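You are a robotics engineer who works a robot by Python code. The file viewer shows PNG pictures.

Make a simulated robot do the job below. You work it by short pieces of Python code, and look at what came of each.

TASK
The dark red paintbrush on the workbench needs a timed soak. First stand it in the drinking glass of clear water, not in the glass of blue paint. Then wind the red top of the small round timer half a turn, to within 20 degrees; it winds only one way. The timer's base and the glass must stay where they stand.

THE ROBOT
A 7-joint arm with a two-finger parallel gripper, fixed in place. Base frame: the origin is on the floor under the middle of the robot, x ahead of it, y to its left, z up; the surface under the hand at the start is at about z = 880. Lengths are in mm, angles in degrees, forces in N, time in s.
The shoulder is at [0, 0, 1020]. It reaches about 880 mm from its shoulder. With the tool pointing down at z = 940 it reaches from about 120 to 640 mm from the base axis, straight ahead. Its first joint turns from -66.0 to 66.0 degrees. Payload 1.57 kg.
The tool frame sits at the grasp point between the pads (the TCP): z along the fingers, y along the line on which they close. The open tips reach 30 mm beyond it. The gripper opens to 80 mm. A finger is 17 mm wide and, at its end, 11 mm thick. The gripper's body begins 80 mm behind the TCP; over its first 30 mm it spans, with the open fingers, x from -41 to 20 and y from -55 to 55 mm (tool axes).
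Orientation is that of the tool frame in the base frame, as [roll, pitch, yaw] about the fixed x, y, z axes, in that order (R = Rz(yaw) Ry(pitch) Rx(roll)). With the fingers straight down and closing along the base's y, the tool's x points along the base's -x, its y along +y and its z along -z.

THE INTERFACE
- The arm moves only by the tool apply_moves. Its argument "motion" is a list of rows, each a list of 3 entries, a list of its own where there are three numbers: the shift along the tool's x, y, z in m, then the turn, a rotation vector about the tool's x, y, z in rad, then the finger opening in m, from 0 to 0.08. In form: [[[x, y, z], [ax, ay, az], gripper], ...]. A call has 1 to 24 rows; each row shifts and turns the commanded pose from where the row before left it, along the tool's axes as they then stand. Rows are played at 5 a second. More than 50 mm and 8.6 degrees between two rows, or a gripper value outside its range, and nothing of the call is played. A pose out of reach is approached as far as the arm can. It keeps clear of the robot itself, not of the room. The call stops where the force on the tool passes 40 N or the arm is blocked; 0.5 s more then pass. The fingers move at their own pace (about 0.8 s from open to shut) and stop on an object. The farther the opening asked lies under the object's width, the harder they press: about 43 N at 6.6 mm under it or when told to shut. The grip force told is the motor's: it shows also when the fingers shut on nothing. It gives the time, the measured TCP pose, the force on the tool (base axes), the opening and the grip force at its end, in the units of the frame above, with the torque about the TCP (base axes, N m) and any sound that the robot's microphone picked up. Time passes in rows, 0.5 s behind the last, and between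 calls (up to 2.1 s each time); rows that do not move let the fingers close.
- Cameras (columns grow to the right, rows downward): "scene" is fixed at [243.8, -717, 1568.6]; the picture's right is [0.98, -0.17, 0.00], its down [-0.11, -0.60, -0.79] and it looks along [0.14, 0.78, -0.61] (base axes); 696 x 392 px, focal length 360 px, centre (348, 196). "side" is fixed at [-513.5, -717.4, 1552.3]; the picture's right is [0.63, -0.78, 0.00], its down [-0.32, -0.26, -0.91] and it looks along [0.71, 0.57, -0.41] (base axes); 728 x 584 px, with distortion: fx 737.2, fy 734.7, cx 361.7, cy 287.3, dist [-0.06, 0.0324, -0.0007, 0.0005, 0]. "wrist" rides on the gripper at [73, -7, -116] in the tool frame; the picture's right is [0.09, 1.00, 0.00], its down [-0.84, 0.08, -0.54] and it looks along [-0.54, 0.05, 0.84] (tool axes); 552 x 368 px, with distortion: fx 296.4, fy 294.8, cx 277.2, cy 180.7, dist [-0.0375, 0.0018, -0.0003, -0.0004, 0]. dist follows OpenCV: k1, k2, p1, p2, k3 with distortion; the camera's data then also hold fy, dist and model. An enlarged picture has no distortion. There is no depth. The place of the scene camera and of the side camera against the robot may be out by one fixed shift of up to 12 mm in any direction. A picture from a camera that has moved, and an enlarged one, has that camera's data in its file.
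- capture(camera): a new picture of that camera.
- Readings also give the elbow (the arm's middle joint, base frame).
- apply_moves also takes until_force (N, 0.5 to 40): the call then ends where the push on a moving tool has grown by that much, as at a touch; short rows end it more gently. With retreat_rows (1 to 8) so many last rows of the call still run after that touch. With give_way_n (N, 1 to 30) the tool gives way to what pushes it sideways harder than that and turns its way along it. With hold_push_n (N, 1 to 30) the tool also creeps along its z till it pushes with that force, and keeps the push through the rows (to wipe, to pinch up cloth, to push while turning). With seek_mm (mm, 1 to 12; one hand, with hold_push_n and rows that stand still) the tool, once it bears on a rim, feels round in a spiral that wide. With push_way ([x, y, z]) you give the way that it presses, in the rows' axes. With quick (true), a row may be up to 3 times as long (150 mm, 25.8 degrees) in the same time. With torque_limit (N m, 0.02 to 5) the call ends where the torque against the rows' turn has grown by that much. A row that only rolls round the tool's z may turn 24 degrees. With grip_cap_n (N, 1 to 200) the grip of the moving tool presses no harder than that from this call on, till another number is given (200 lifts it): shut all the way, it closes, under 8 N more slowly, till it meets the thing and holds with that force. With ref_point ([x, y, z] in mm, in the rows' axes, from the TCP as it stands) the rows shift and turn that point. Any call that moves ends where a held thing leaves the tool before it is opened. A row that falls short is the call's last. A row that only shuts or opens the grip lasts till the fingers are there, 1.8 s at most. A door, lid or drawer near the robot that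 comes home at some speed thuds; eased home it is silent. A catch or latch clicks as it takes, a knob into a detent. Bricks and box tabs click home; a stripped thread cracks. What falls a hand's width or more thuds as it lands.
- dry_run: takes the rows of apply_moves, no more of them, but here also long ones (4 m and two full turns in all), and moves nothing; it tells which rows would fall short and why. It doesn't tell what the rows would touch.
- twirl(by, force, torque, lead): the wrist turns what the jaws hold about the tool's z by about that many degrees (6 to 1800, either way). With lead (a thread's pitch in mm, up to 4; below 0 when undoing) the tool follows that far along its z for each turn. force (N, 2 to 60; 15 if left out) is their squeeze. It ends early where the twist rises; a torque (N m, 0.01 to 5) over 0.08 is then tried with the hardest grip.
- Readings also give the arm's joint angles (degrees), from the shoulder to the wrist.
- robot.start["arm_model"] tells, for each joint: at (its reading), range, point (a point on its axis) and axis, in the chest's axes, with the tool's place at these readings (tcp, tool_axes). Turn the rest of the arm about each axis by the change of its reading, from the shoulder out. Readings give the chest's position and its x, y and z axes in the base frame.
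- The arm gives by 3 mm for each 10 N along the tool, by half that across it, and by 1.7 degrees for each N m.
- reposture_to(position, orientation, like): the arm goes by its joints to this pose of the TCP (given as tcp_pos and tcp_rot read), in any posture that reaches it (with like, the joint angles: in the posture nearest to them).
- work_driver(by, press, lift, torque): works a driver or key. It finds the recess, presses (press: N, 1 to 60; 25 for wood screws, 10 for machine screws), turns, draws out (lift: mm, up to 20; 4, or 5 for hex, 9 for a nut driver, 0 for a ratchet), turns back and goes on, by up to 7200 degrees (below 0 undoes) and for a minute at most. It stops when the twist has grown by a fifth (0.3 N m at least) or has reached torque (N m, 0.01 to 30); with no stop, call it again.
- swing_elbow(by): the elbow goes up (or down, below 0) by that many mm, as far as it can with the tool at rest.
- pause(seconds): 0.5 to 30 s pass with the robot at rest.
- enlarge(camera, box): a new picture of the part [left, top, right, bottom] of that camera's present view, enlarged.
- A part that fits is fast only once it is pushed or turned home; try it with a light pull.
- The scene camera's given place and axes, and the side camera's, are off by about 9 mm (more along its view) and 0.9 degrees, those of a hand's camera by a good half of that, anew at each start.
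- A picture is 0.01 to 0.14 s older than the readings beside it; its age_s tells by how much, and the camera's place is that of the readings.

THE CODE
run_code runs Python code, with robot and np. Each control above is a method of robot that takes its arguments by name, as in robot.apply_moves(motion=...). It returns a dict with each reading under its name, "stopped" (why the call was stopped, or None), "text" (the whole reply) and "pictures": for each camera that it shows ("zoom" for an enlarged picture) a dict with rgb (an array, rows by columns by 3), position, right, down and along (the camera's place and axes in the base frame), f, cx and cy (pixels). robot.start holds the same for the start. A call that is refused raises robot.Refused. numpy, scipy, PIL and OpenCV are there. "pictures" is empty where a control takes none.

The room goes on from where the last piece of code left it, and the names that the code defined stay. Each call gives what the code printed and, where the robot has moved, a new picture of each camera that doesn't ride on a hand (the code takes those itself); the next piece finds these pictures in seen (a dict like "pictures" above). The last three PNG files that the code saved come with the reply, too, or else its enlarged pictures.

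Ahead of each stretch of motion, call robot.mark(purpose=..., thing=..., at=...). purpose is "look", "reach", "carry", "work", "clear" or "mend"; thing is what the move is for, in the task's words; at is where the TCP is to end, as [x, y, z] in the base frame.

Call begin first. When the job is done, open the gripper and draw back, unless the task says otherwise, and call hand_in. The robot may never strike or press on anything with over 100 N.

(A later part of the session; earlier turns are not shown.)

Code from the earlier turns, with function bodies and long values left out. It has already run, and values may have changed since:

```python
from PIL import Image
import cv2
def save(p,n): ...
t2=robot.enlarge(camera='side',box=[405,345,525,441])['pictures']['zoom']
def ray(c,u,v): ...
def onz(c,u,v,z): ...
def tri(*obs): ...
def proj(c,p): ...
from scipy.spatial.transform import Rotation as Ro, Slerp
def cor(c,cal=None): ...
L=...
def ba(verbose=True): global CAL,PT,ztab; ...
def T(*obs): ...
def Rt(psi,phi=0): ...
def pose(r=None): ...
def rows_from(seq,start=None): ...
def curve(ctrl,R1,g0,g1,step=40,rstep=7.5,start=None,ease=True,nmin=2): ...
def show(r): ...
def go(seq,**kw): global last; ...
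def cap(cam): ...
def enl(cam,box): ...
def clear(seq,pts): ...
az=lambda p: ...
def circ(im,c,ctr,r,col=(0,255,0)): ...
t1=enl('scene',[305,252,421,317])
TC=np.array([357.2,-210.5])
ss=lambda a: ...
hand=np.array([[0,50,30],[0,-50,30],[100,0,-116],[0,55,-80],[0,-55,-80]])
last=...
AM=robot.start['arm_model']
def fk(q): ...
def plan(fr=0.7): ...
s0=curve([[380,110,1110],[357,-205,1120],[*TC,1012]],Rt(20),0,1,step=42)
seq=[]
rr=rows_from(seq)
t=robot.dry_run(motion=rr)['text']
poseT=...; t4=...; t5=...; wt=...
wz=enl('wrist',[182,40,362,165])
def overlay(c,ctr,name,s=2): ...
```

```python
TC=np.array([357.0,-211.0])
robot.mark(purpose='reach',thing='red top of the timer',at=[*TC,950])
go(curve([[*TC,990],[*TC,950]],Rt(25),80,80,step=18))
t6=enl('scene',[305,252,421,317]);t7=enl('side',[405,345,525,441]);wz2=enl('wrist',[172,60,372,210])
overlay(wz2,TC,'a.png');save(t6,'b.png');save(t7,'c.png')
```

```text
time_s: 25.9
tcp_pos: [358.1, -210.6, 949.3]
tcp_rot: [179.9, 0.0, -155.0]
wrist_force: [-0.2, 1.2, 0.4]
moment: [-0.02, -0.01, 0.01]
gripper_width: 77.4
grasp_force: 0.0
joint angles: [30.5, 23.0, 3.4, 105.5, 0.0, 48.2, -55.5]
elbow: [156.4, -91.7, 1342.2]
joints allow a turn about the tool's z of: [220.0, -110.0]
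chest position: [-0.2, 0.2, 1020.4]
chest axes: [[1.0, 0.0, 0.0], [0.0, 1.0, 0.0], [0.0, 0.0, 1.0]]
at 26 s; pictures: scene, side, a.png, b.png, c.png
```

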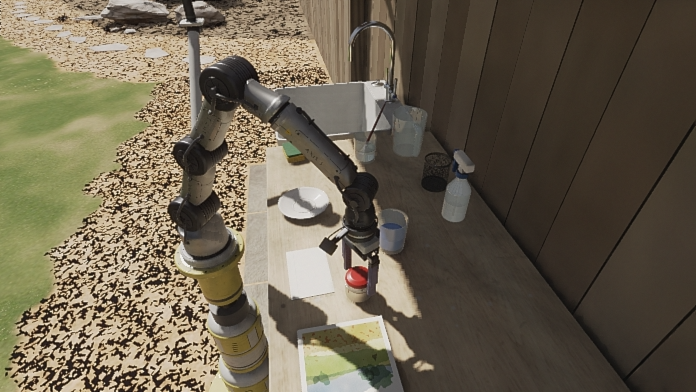

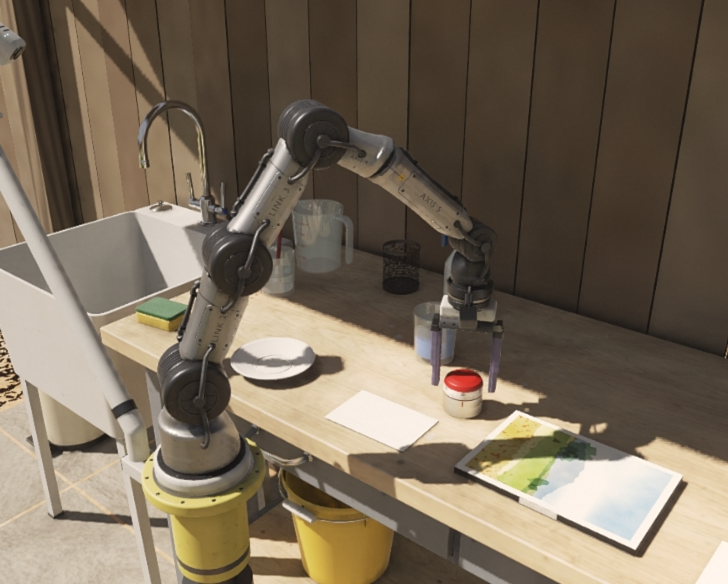

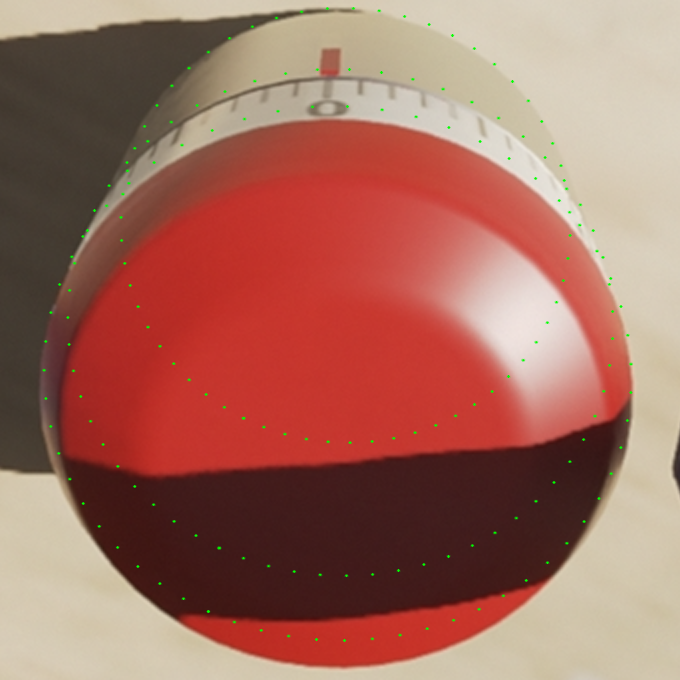

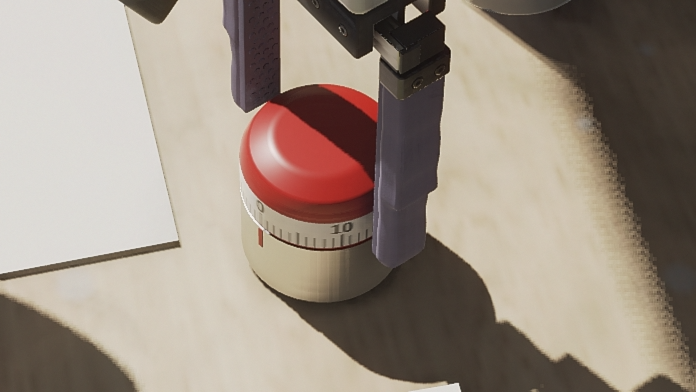

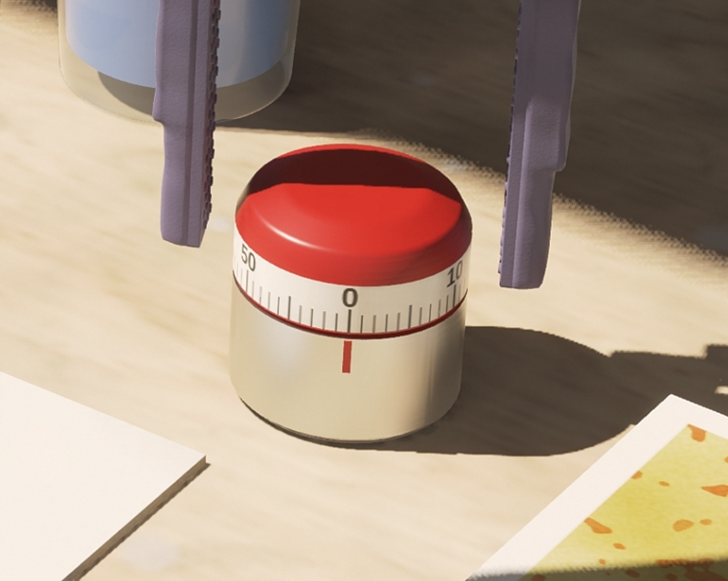

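```python
robot.mark(purpose='work',thing='red top of the timer',at=pose()[0].tolist())
last=robot.apply_moves(motion=[[[0,0,0],[0,0,0],0.05]],grip_cap_n=30);print(last['text'])
poseW=pose()
Z=[[0,0,0],[0,0,0],0.05]
rows=[Z]*4+[[[0,0,0],[0,0,np.radians(a)],0.05] for a in (3,5,6,6,6,4)]
last=robot.apply_moves(motion=rows,hold_push_n=10,torque_limit=0.5);print(last['text'])
t6=enl('scene',[305,252,421,317]);t7=enl('side',[405,345,525,441])
save(t6,'b.png');save(t7,'c.png')
```

```text
time_s: 27.4
tcp_pos: [358.1, -210.7, 949.2]
tcp_rot: [179.9, 0.0, -155.0]
wrist_force: [0.3, -0.5, 0.5]
mean force: [-0.07, -0.24, -0.02]
moment: [0.03, 0.0, 0.0]
gripper_width: 60.5
grasp_force: 24.9
joint angles: [30.5, 23.0, 3.4, 105.5, 0.0, 48.1, -55.5]
elbow: [156.4, -91.7, 1342.2]
joints allow a turn about the tool's z of: [220.0, -110.0]
chest position: [-0.2, 0.2, 1020.4]
chest axes: [[1.0, 0.0, 0.0], [0.0, 1.0, 0.0], [0.0, 0.0, 1.0]]
time_s: 29.8
tcp_pos: [358.4, -211.0, 949.2]
tcp_rot: [180.0, -0.1, 175.2]
wrist_force: [-3.2, -1.7, 10.0]
moment: [0.1, 0.14, 0.06]
gripper_width: 60.5
grasp_force: 25.3
joint angles: [30.5, 22.7, 4.0, 105.1, -0.1, 48.2, -25.6]
elbow: [156.4, -91.7, 1342.2]
joints allow a turn about the tool's z of: [190.0, -140.0]
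chest position: [-0.3, 0.2, 1020.4]
chest axes: [[1.0, 0.0, 0.0001], [0.0, 1.0, 0.0], [-0.0001, 0.0, 1.0]]
at 30 s; pictures: scene, side, b.png, c.png
```

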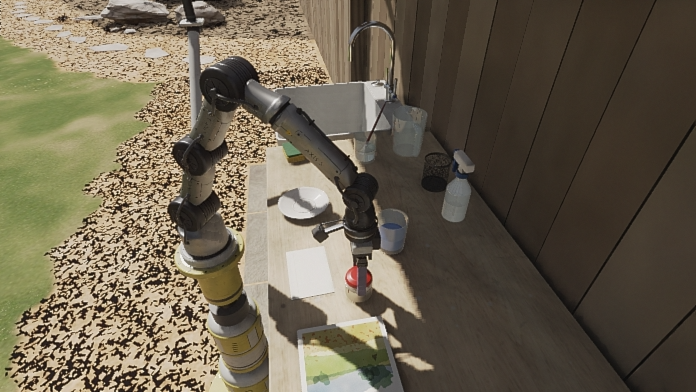

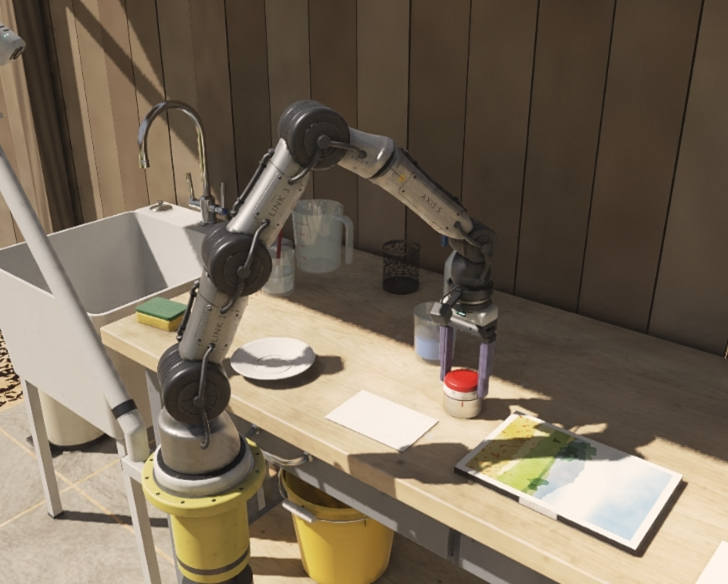

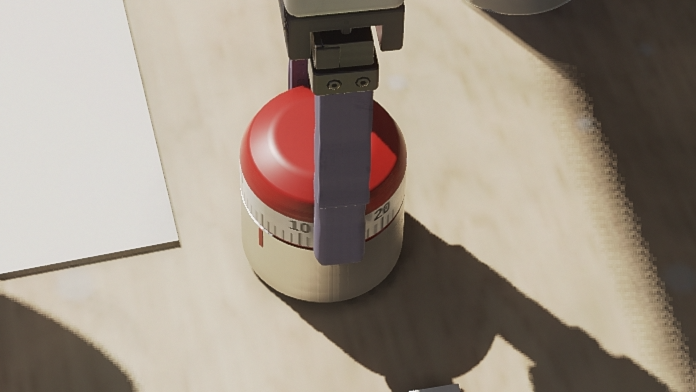

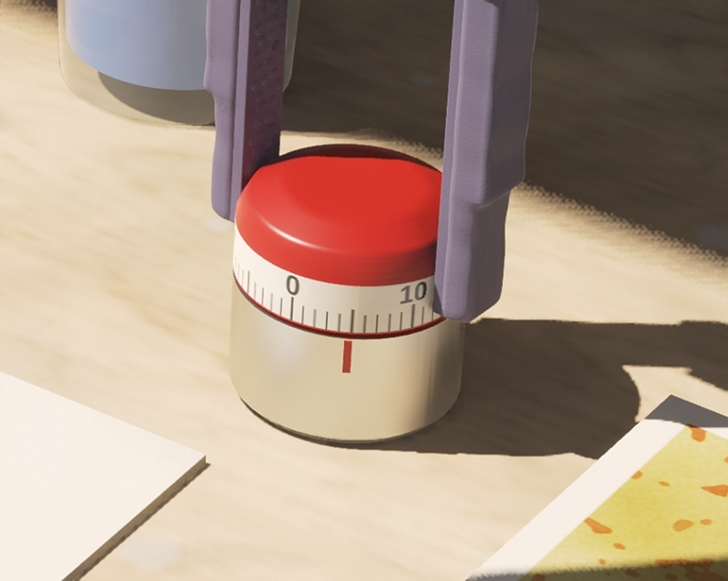

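```python
p,R=pose()
robot.mark(purpose='work',thing='red top of the timer',at=p.tolist())
angs=[4,8]+[10.58]*12+[8,4];print(sum(angs))
rows=[[[0,0,0],[0,0,np.radians(a)],0.05] for a in angs]
rows[0][0]=(R.inv().apply([-0.45,-0.2,0])/1000).tolist()
last=robot.apply_moves(motion=rows,hold_push_n=12,torque_limit=0.5);print(last['text'])
t6=enl('scene',[305,252,421,317]);t7=enl('side',[405,345,525,441])
save(t6,'b.png');save(t7,'c.png')
```

```text
150.96
time_s: 33.3
tcp_pos: [357.8, -211.0, 949.1]
tcp_rot: [179.8, 0.1, 24.5]
wrist_force: [-3.5, 1.1, 11.4]
moment: [0.15, 0.27, 0.0]
gripper_width: 60.5
grasp_force: 24.7
joint angles: [30.4, 21.1, 7.0, 103.6, -0.3, 48.3, 125.3]
elbow: [152.7, -92.7, 1341.1]
joints allow a turn about the tool's z of: [40.0, -290.0]
chest position: [-0.4, 0.3, 1020.4]
chest axes: [[1.0, 0.0, 0.0002], [0.0, 1.0, -0.0001], [-0.0002, 0.0001, 1.0]]
at 33 s; pictures: scene, side, b.png, c.png
```

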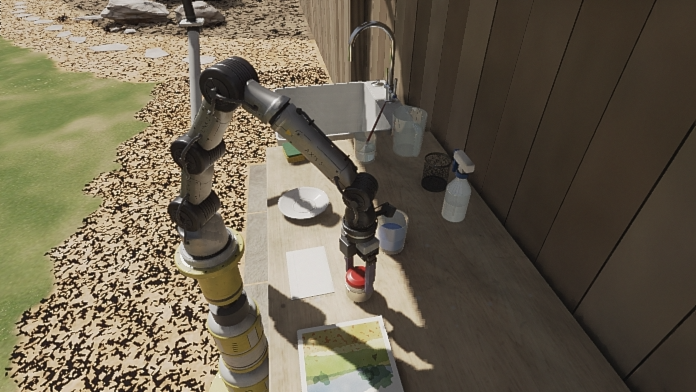

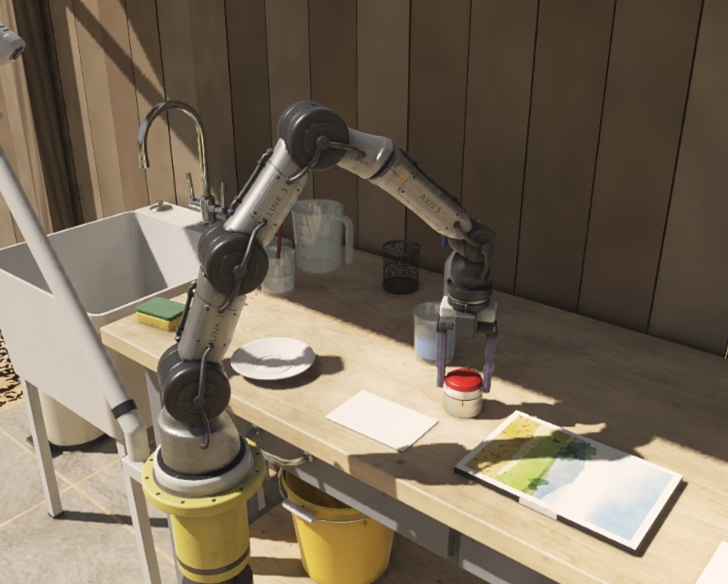

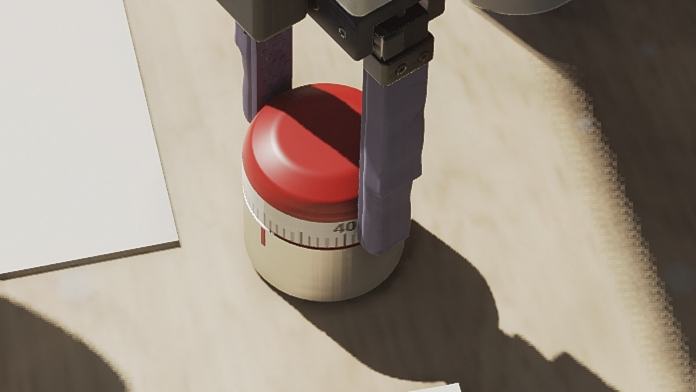

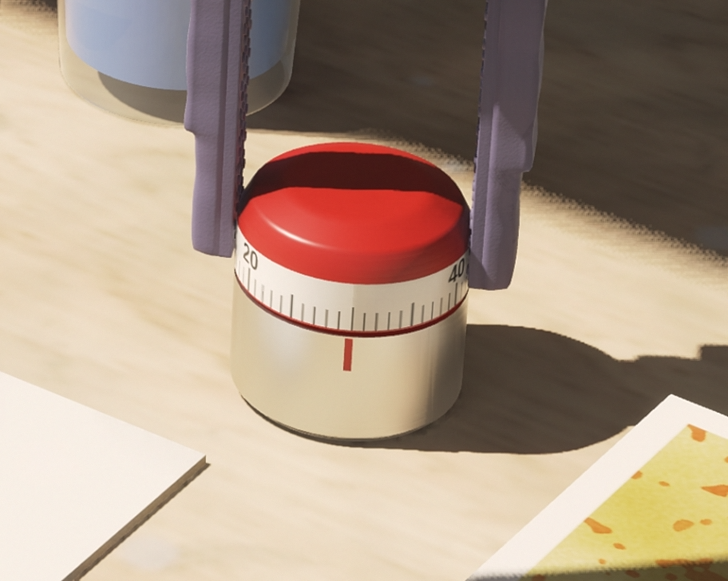

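```python
p,R=pose()
robot.mark(purpose='clear',thing='red top of the timer',at=(p+[0,0,130]).tolist())
rows=[[[0,0,-0.0033],[0,0,0],0.05],[[0,0,0],[0,0,0],0.08]]+[[[0,0,-s/1000],[0,0,0],0.08] for s in (10,22,32,32,24,10)]
last=robot.apply_moves(motion=rows);print(last['text'])
t7=enl('side',[405,345,525,441]);c5=enl('side',[230,190,370,310]);c6=enl('scene',[325,95,445,175])
save(t7,'a.png');save(c5,'b.png');save(c6,'c.png')
```

```text
time_s: 35.5
tcp_pos: [357.3, -209.5, 1077.0]
tcp_rot: [179.8, 0.1, 23.9]
wrist_force: [-0.5, 0.2, 0.5]
moment: [0.0, -0.01, 0.02]
gripper_width: 79.8
grasp_force: 0.2
joint angles: [30.3, 16.6, -0.9, 93.7, -0.2, 70.5, 125.9]
elbow: [114.3, -65.5, 1367.7]
joints allow a turn about the tool's z of: [40.0, -290.0]
chest position: [-0.2, 0.2, 1020.4]
chest axes: [[1.0, 0.0, 0.0], [0.0, 1.0, 0.0], [0.0, 0.0, 1.0]]
at 35 s; pictures: scene, side, a.png, b.png, c.png
```

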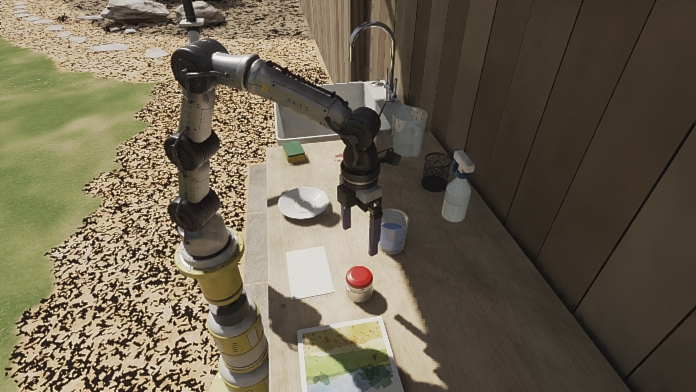

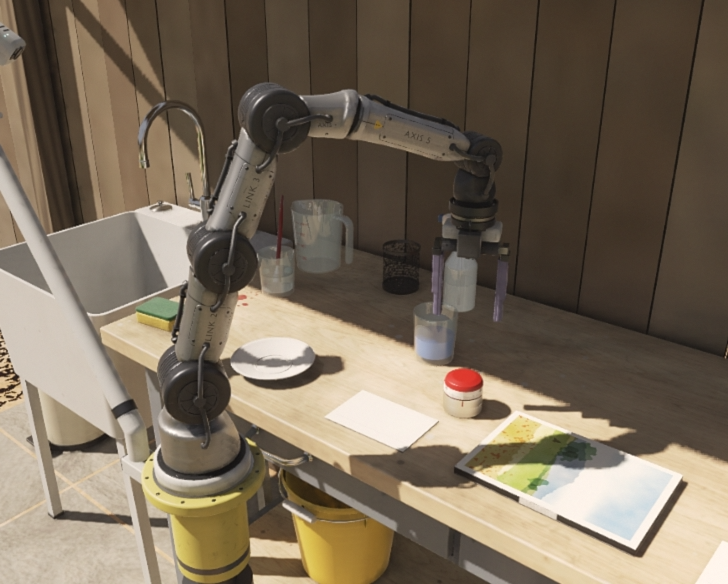

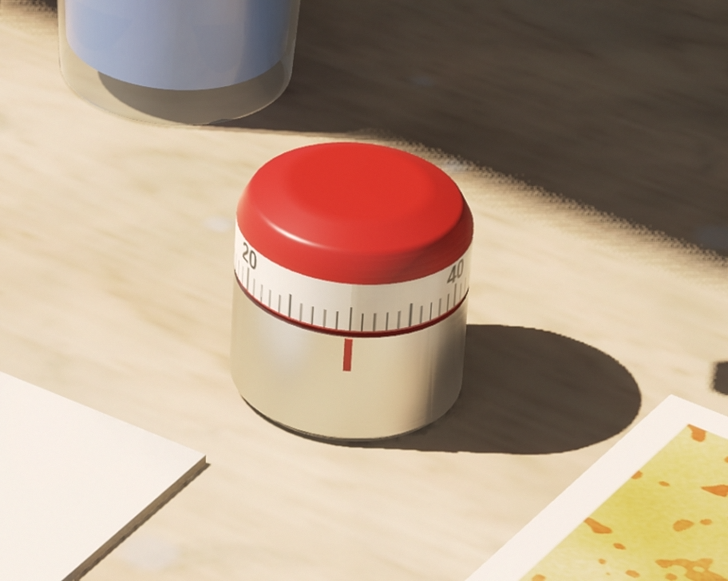

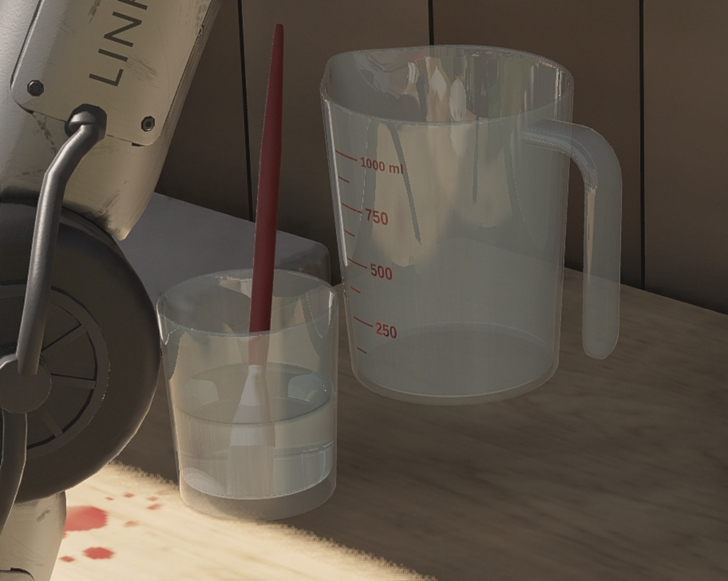

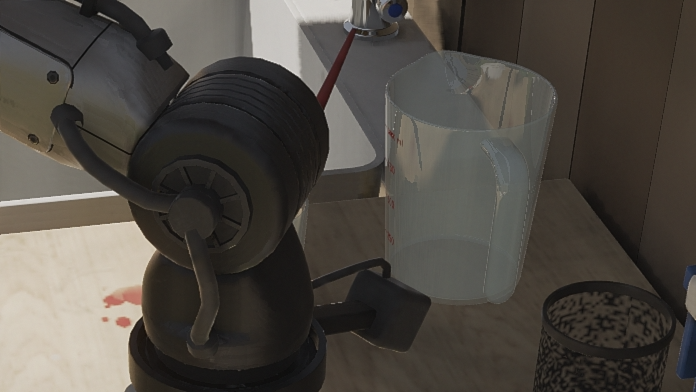

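Request:
hand_in()

```text
Handed in.
```

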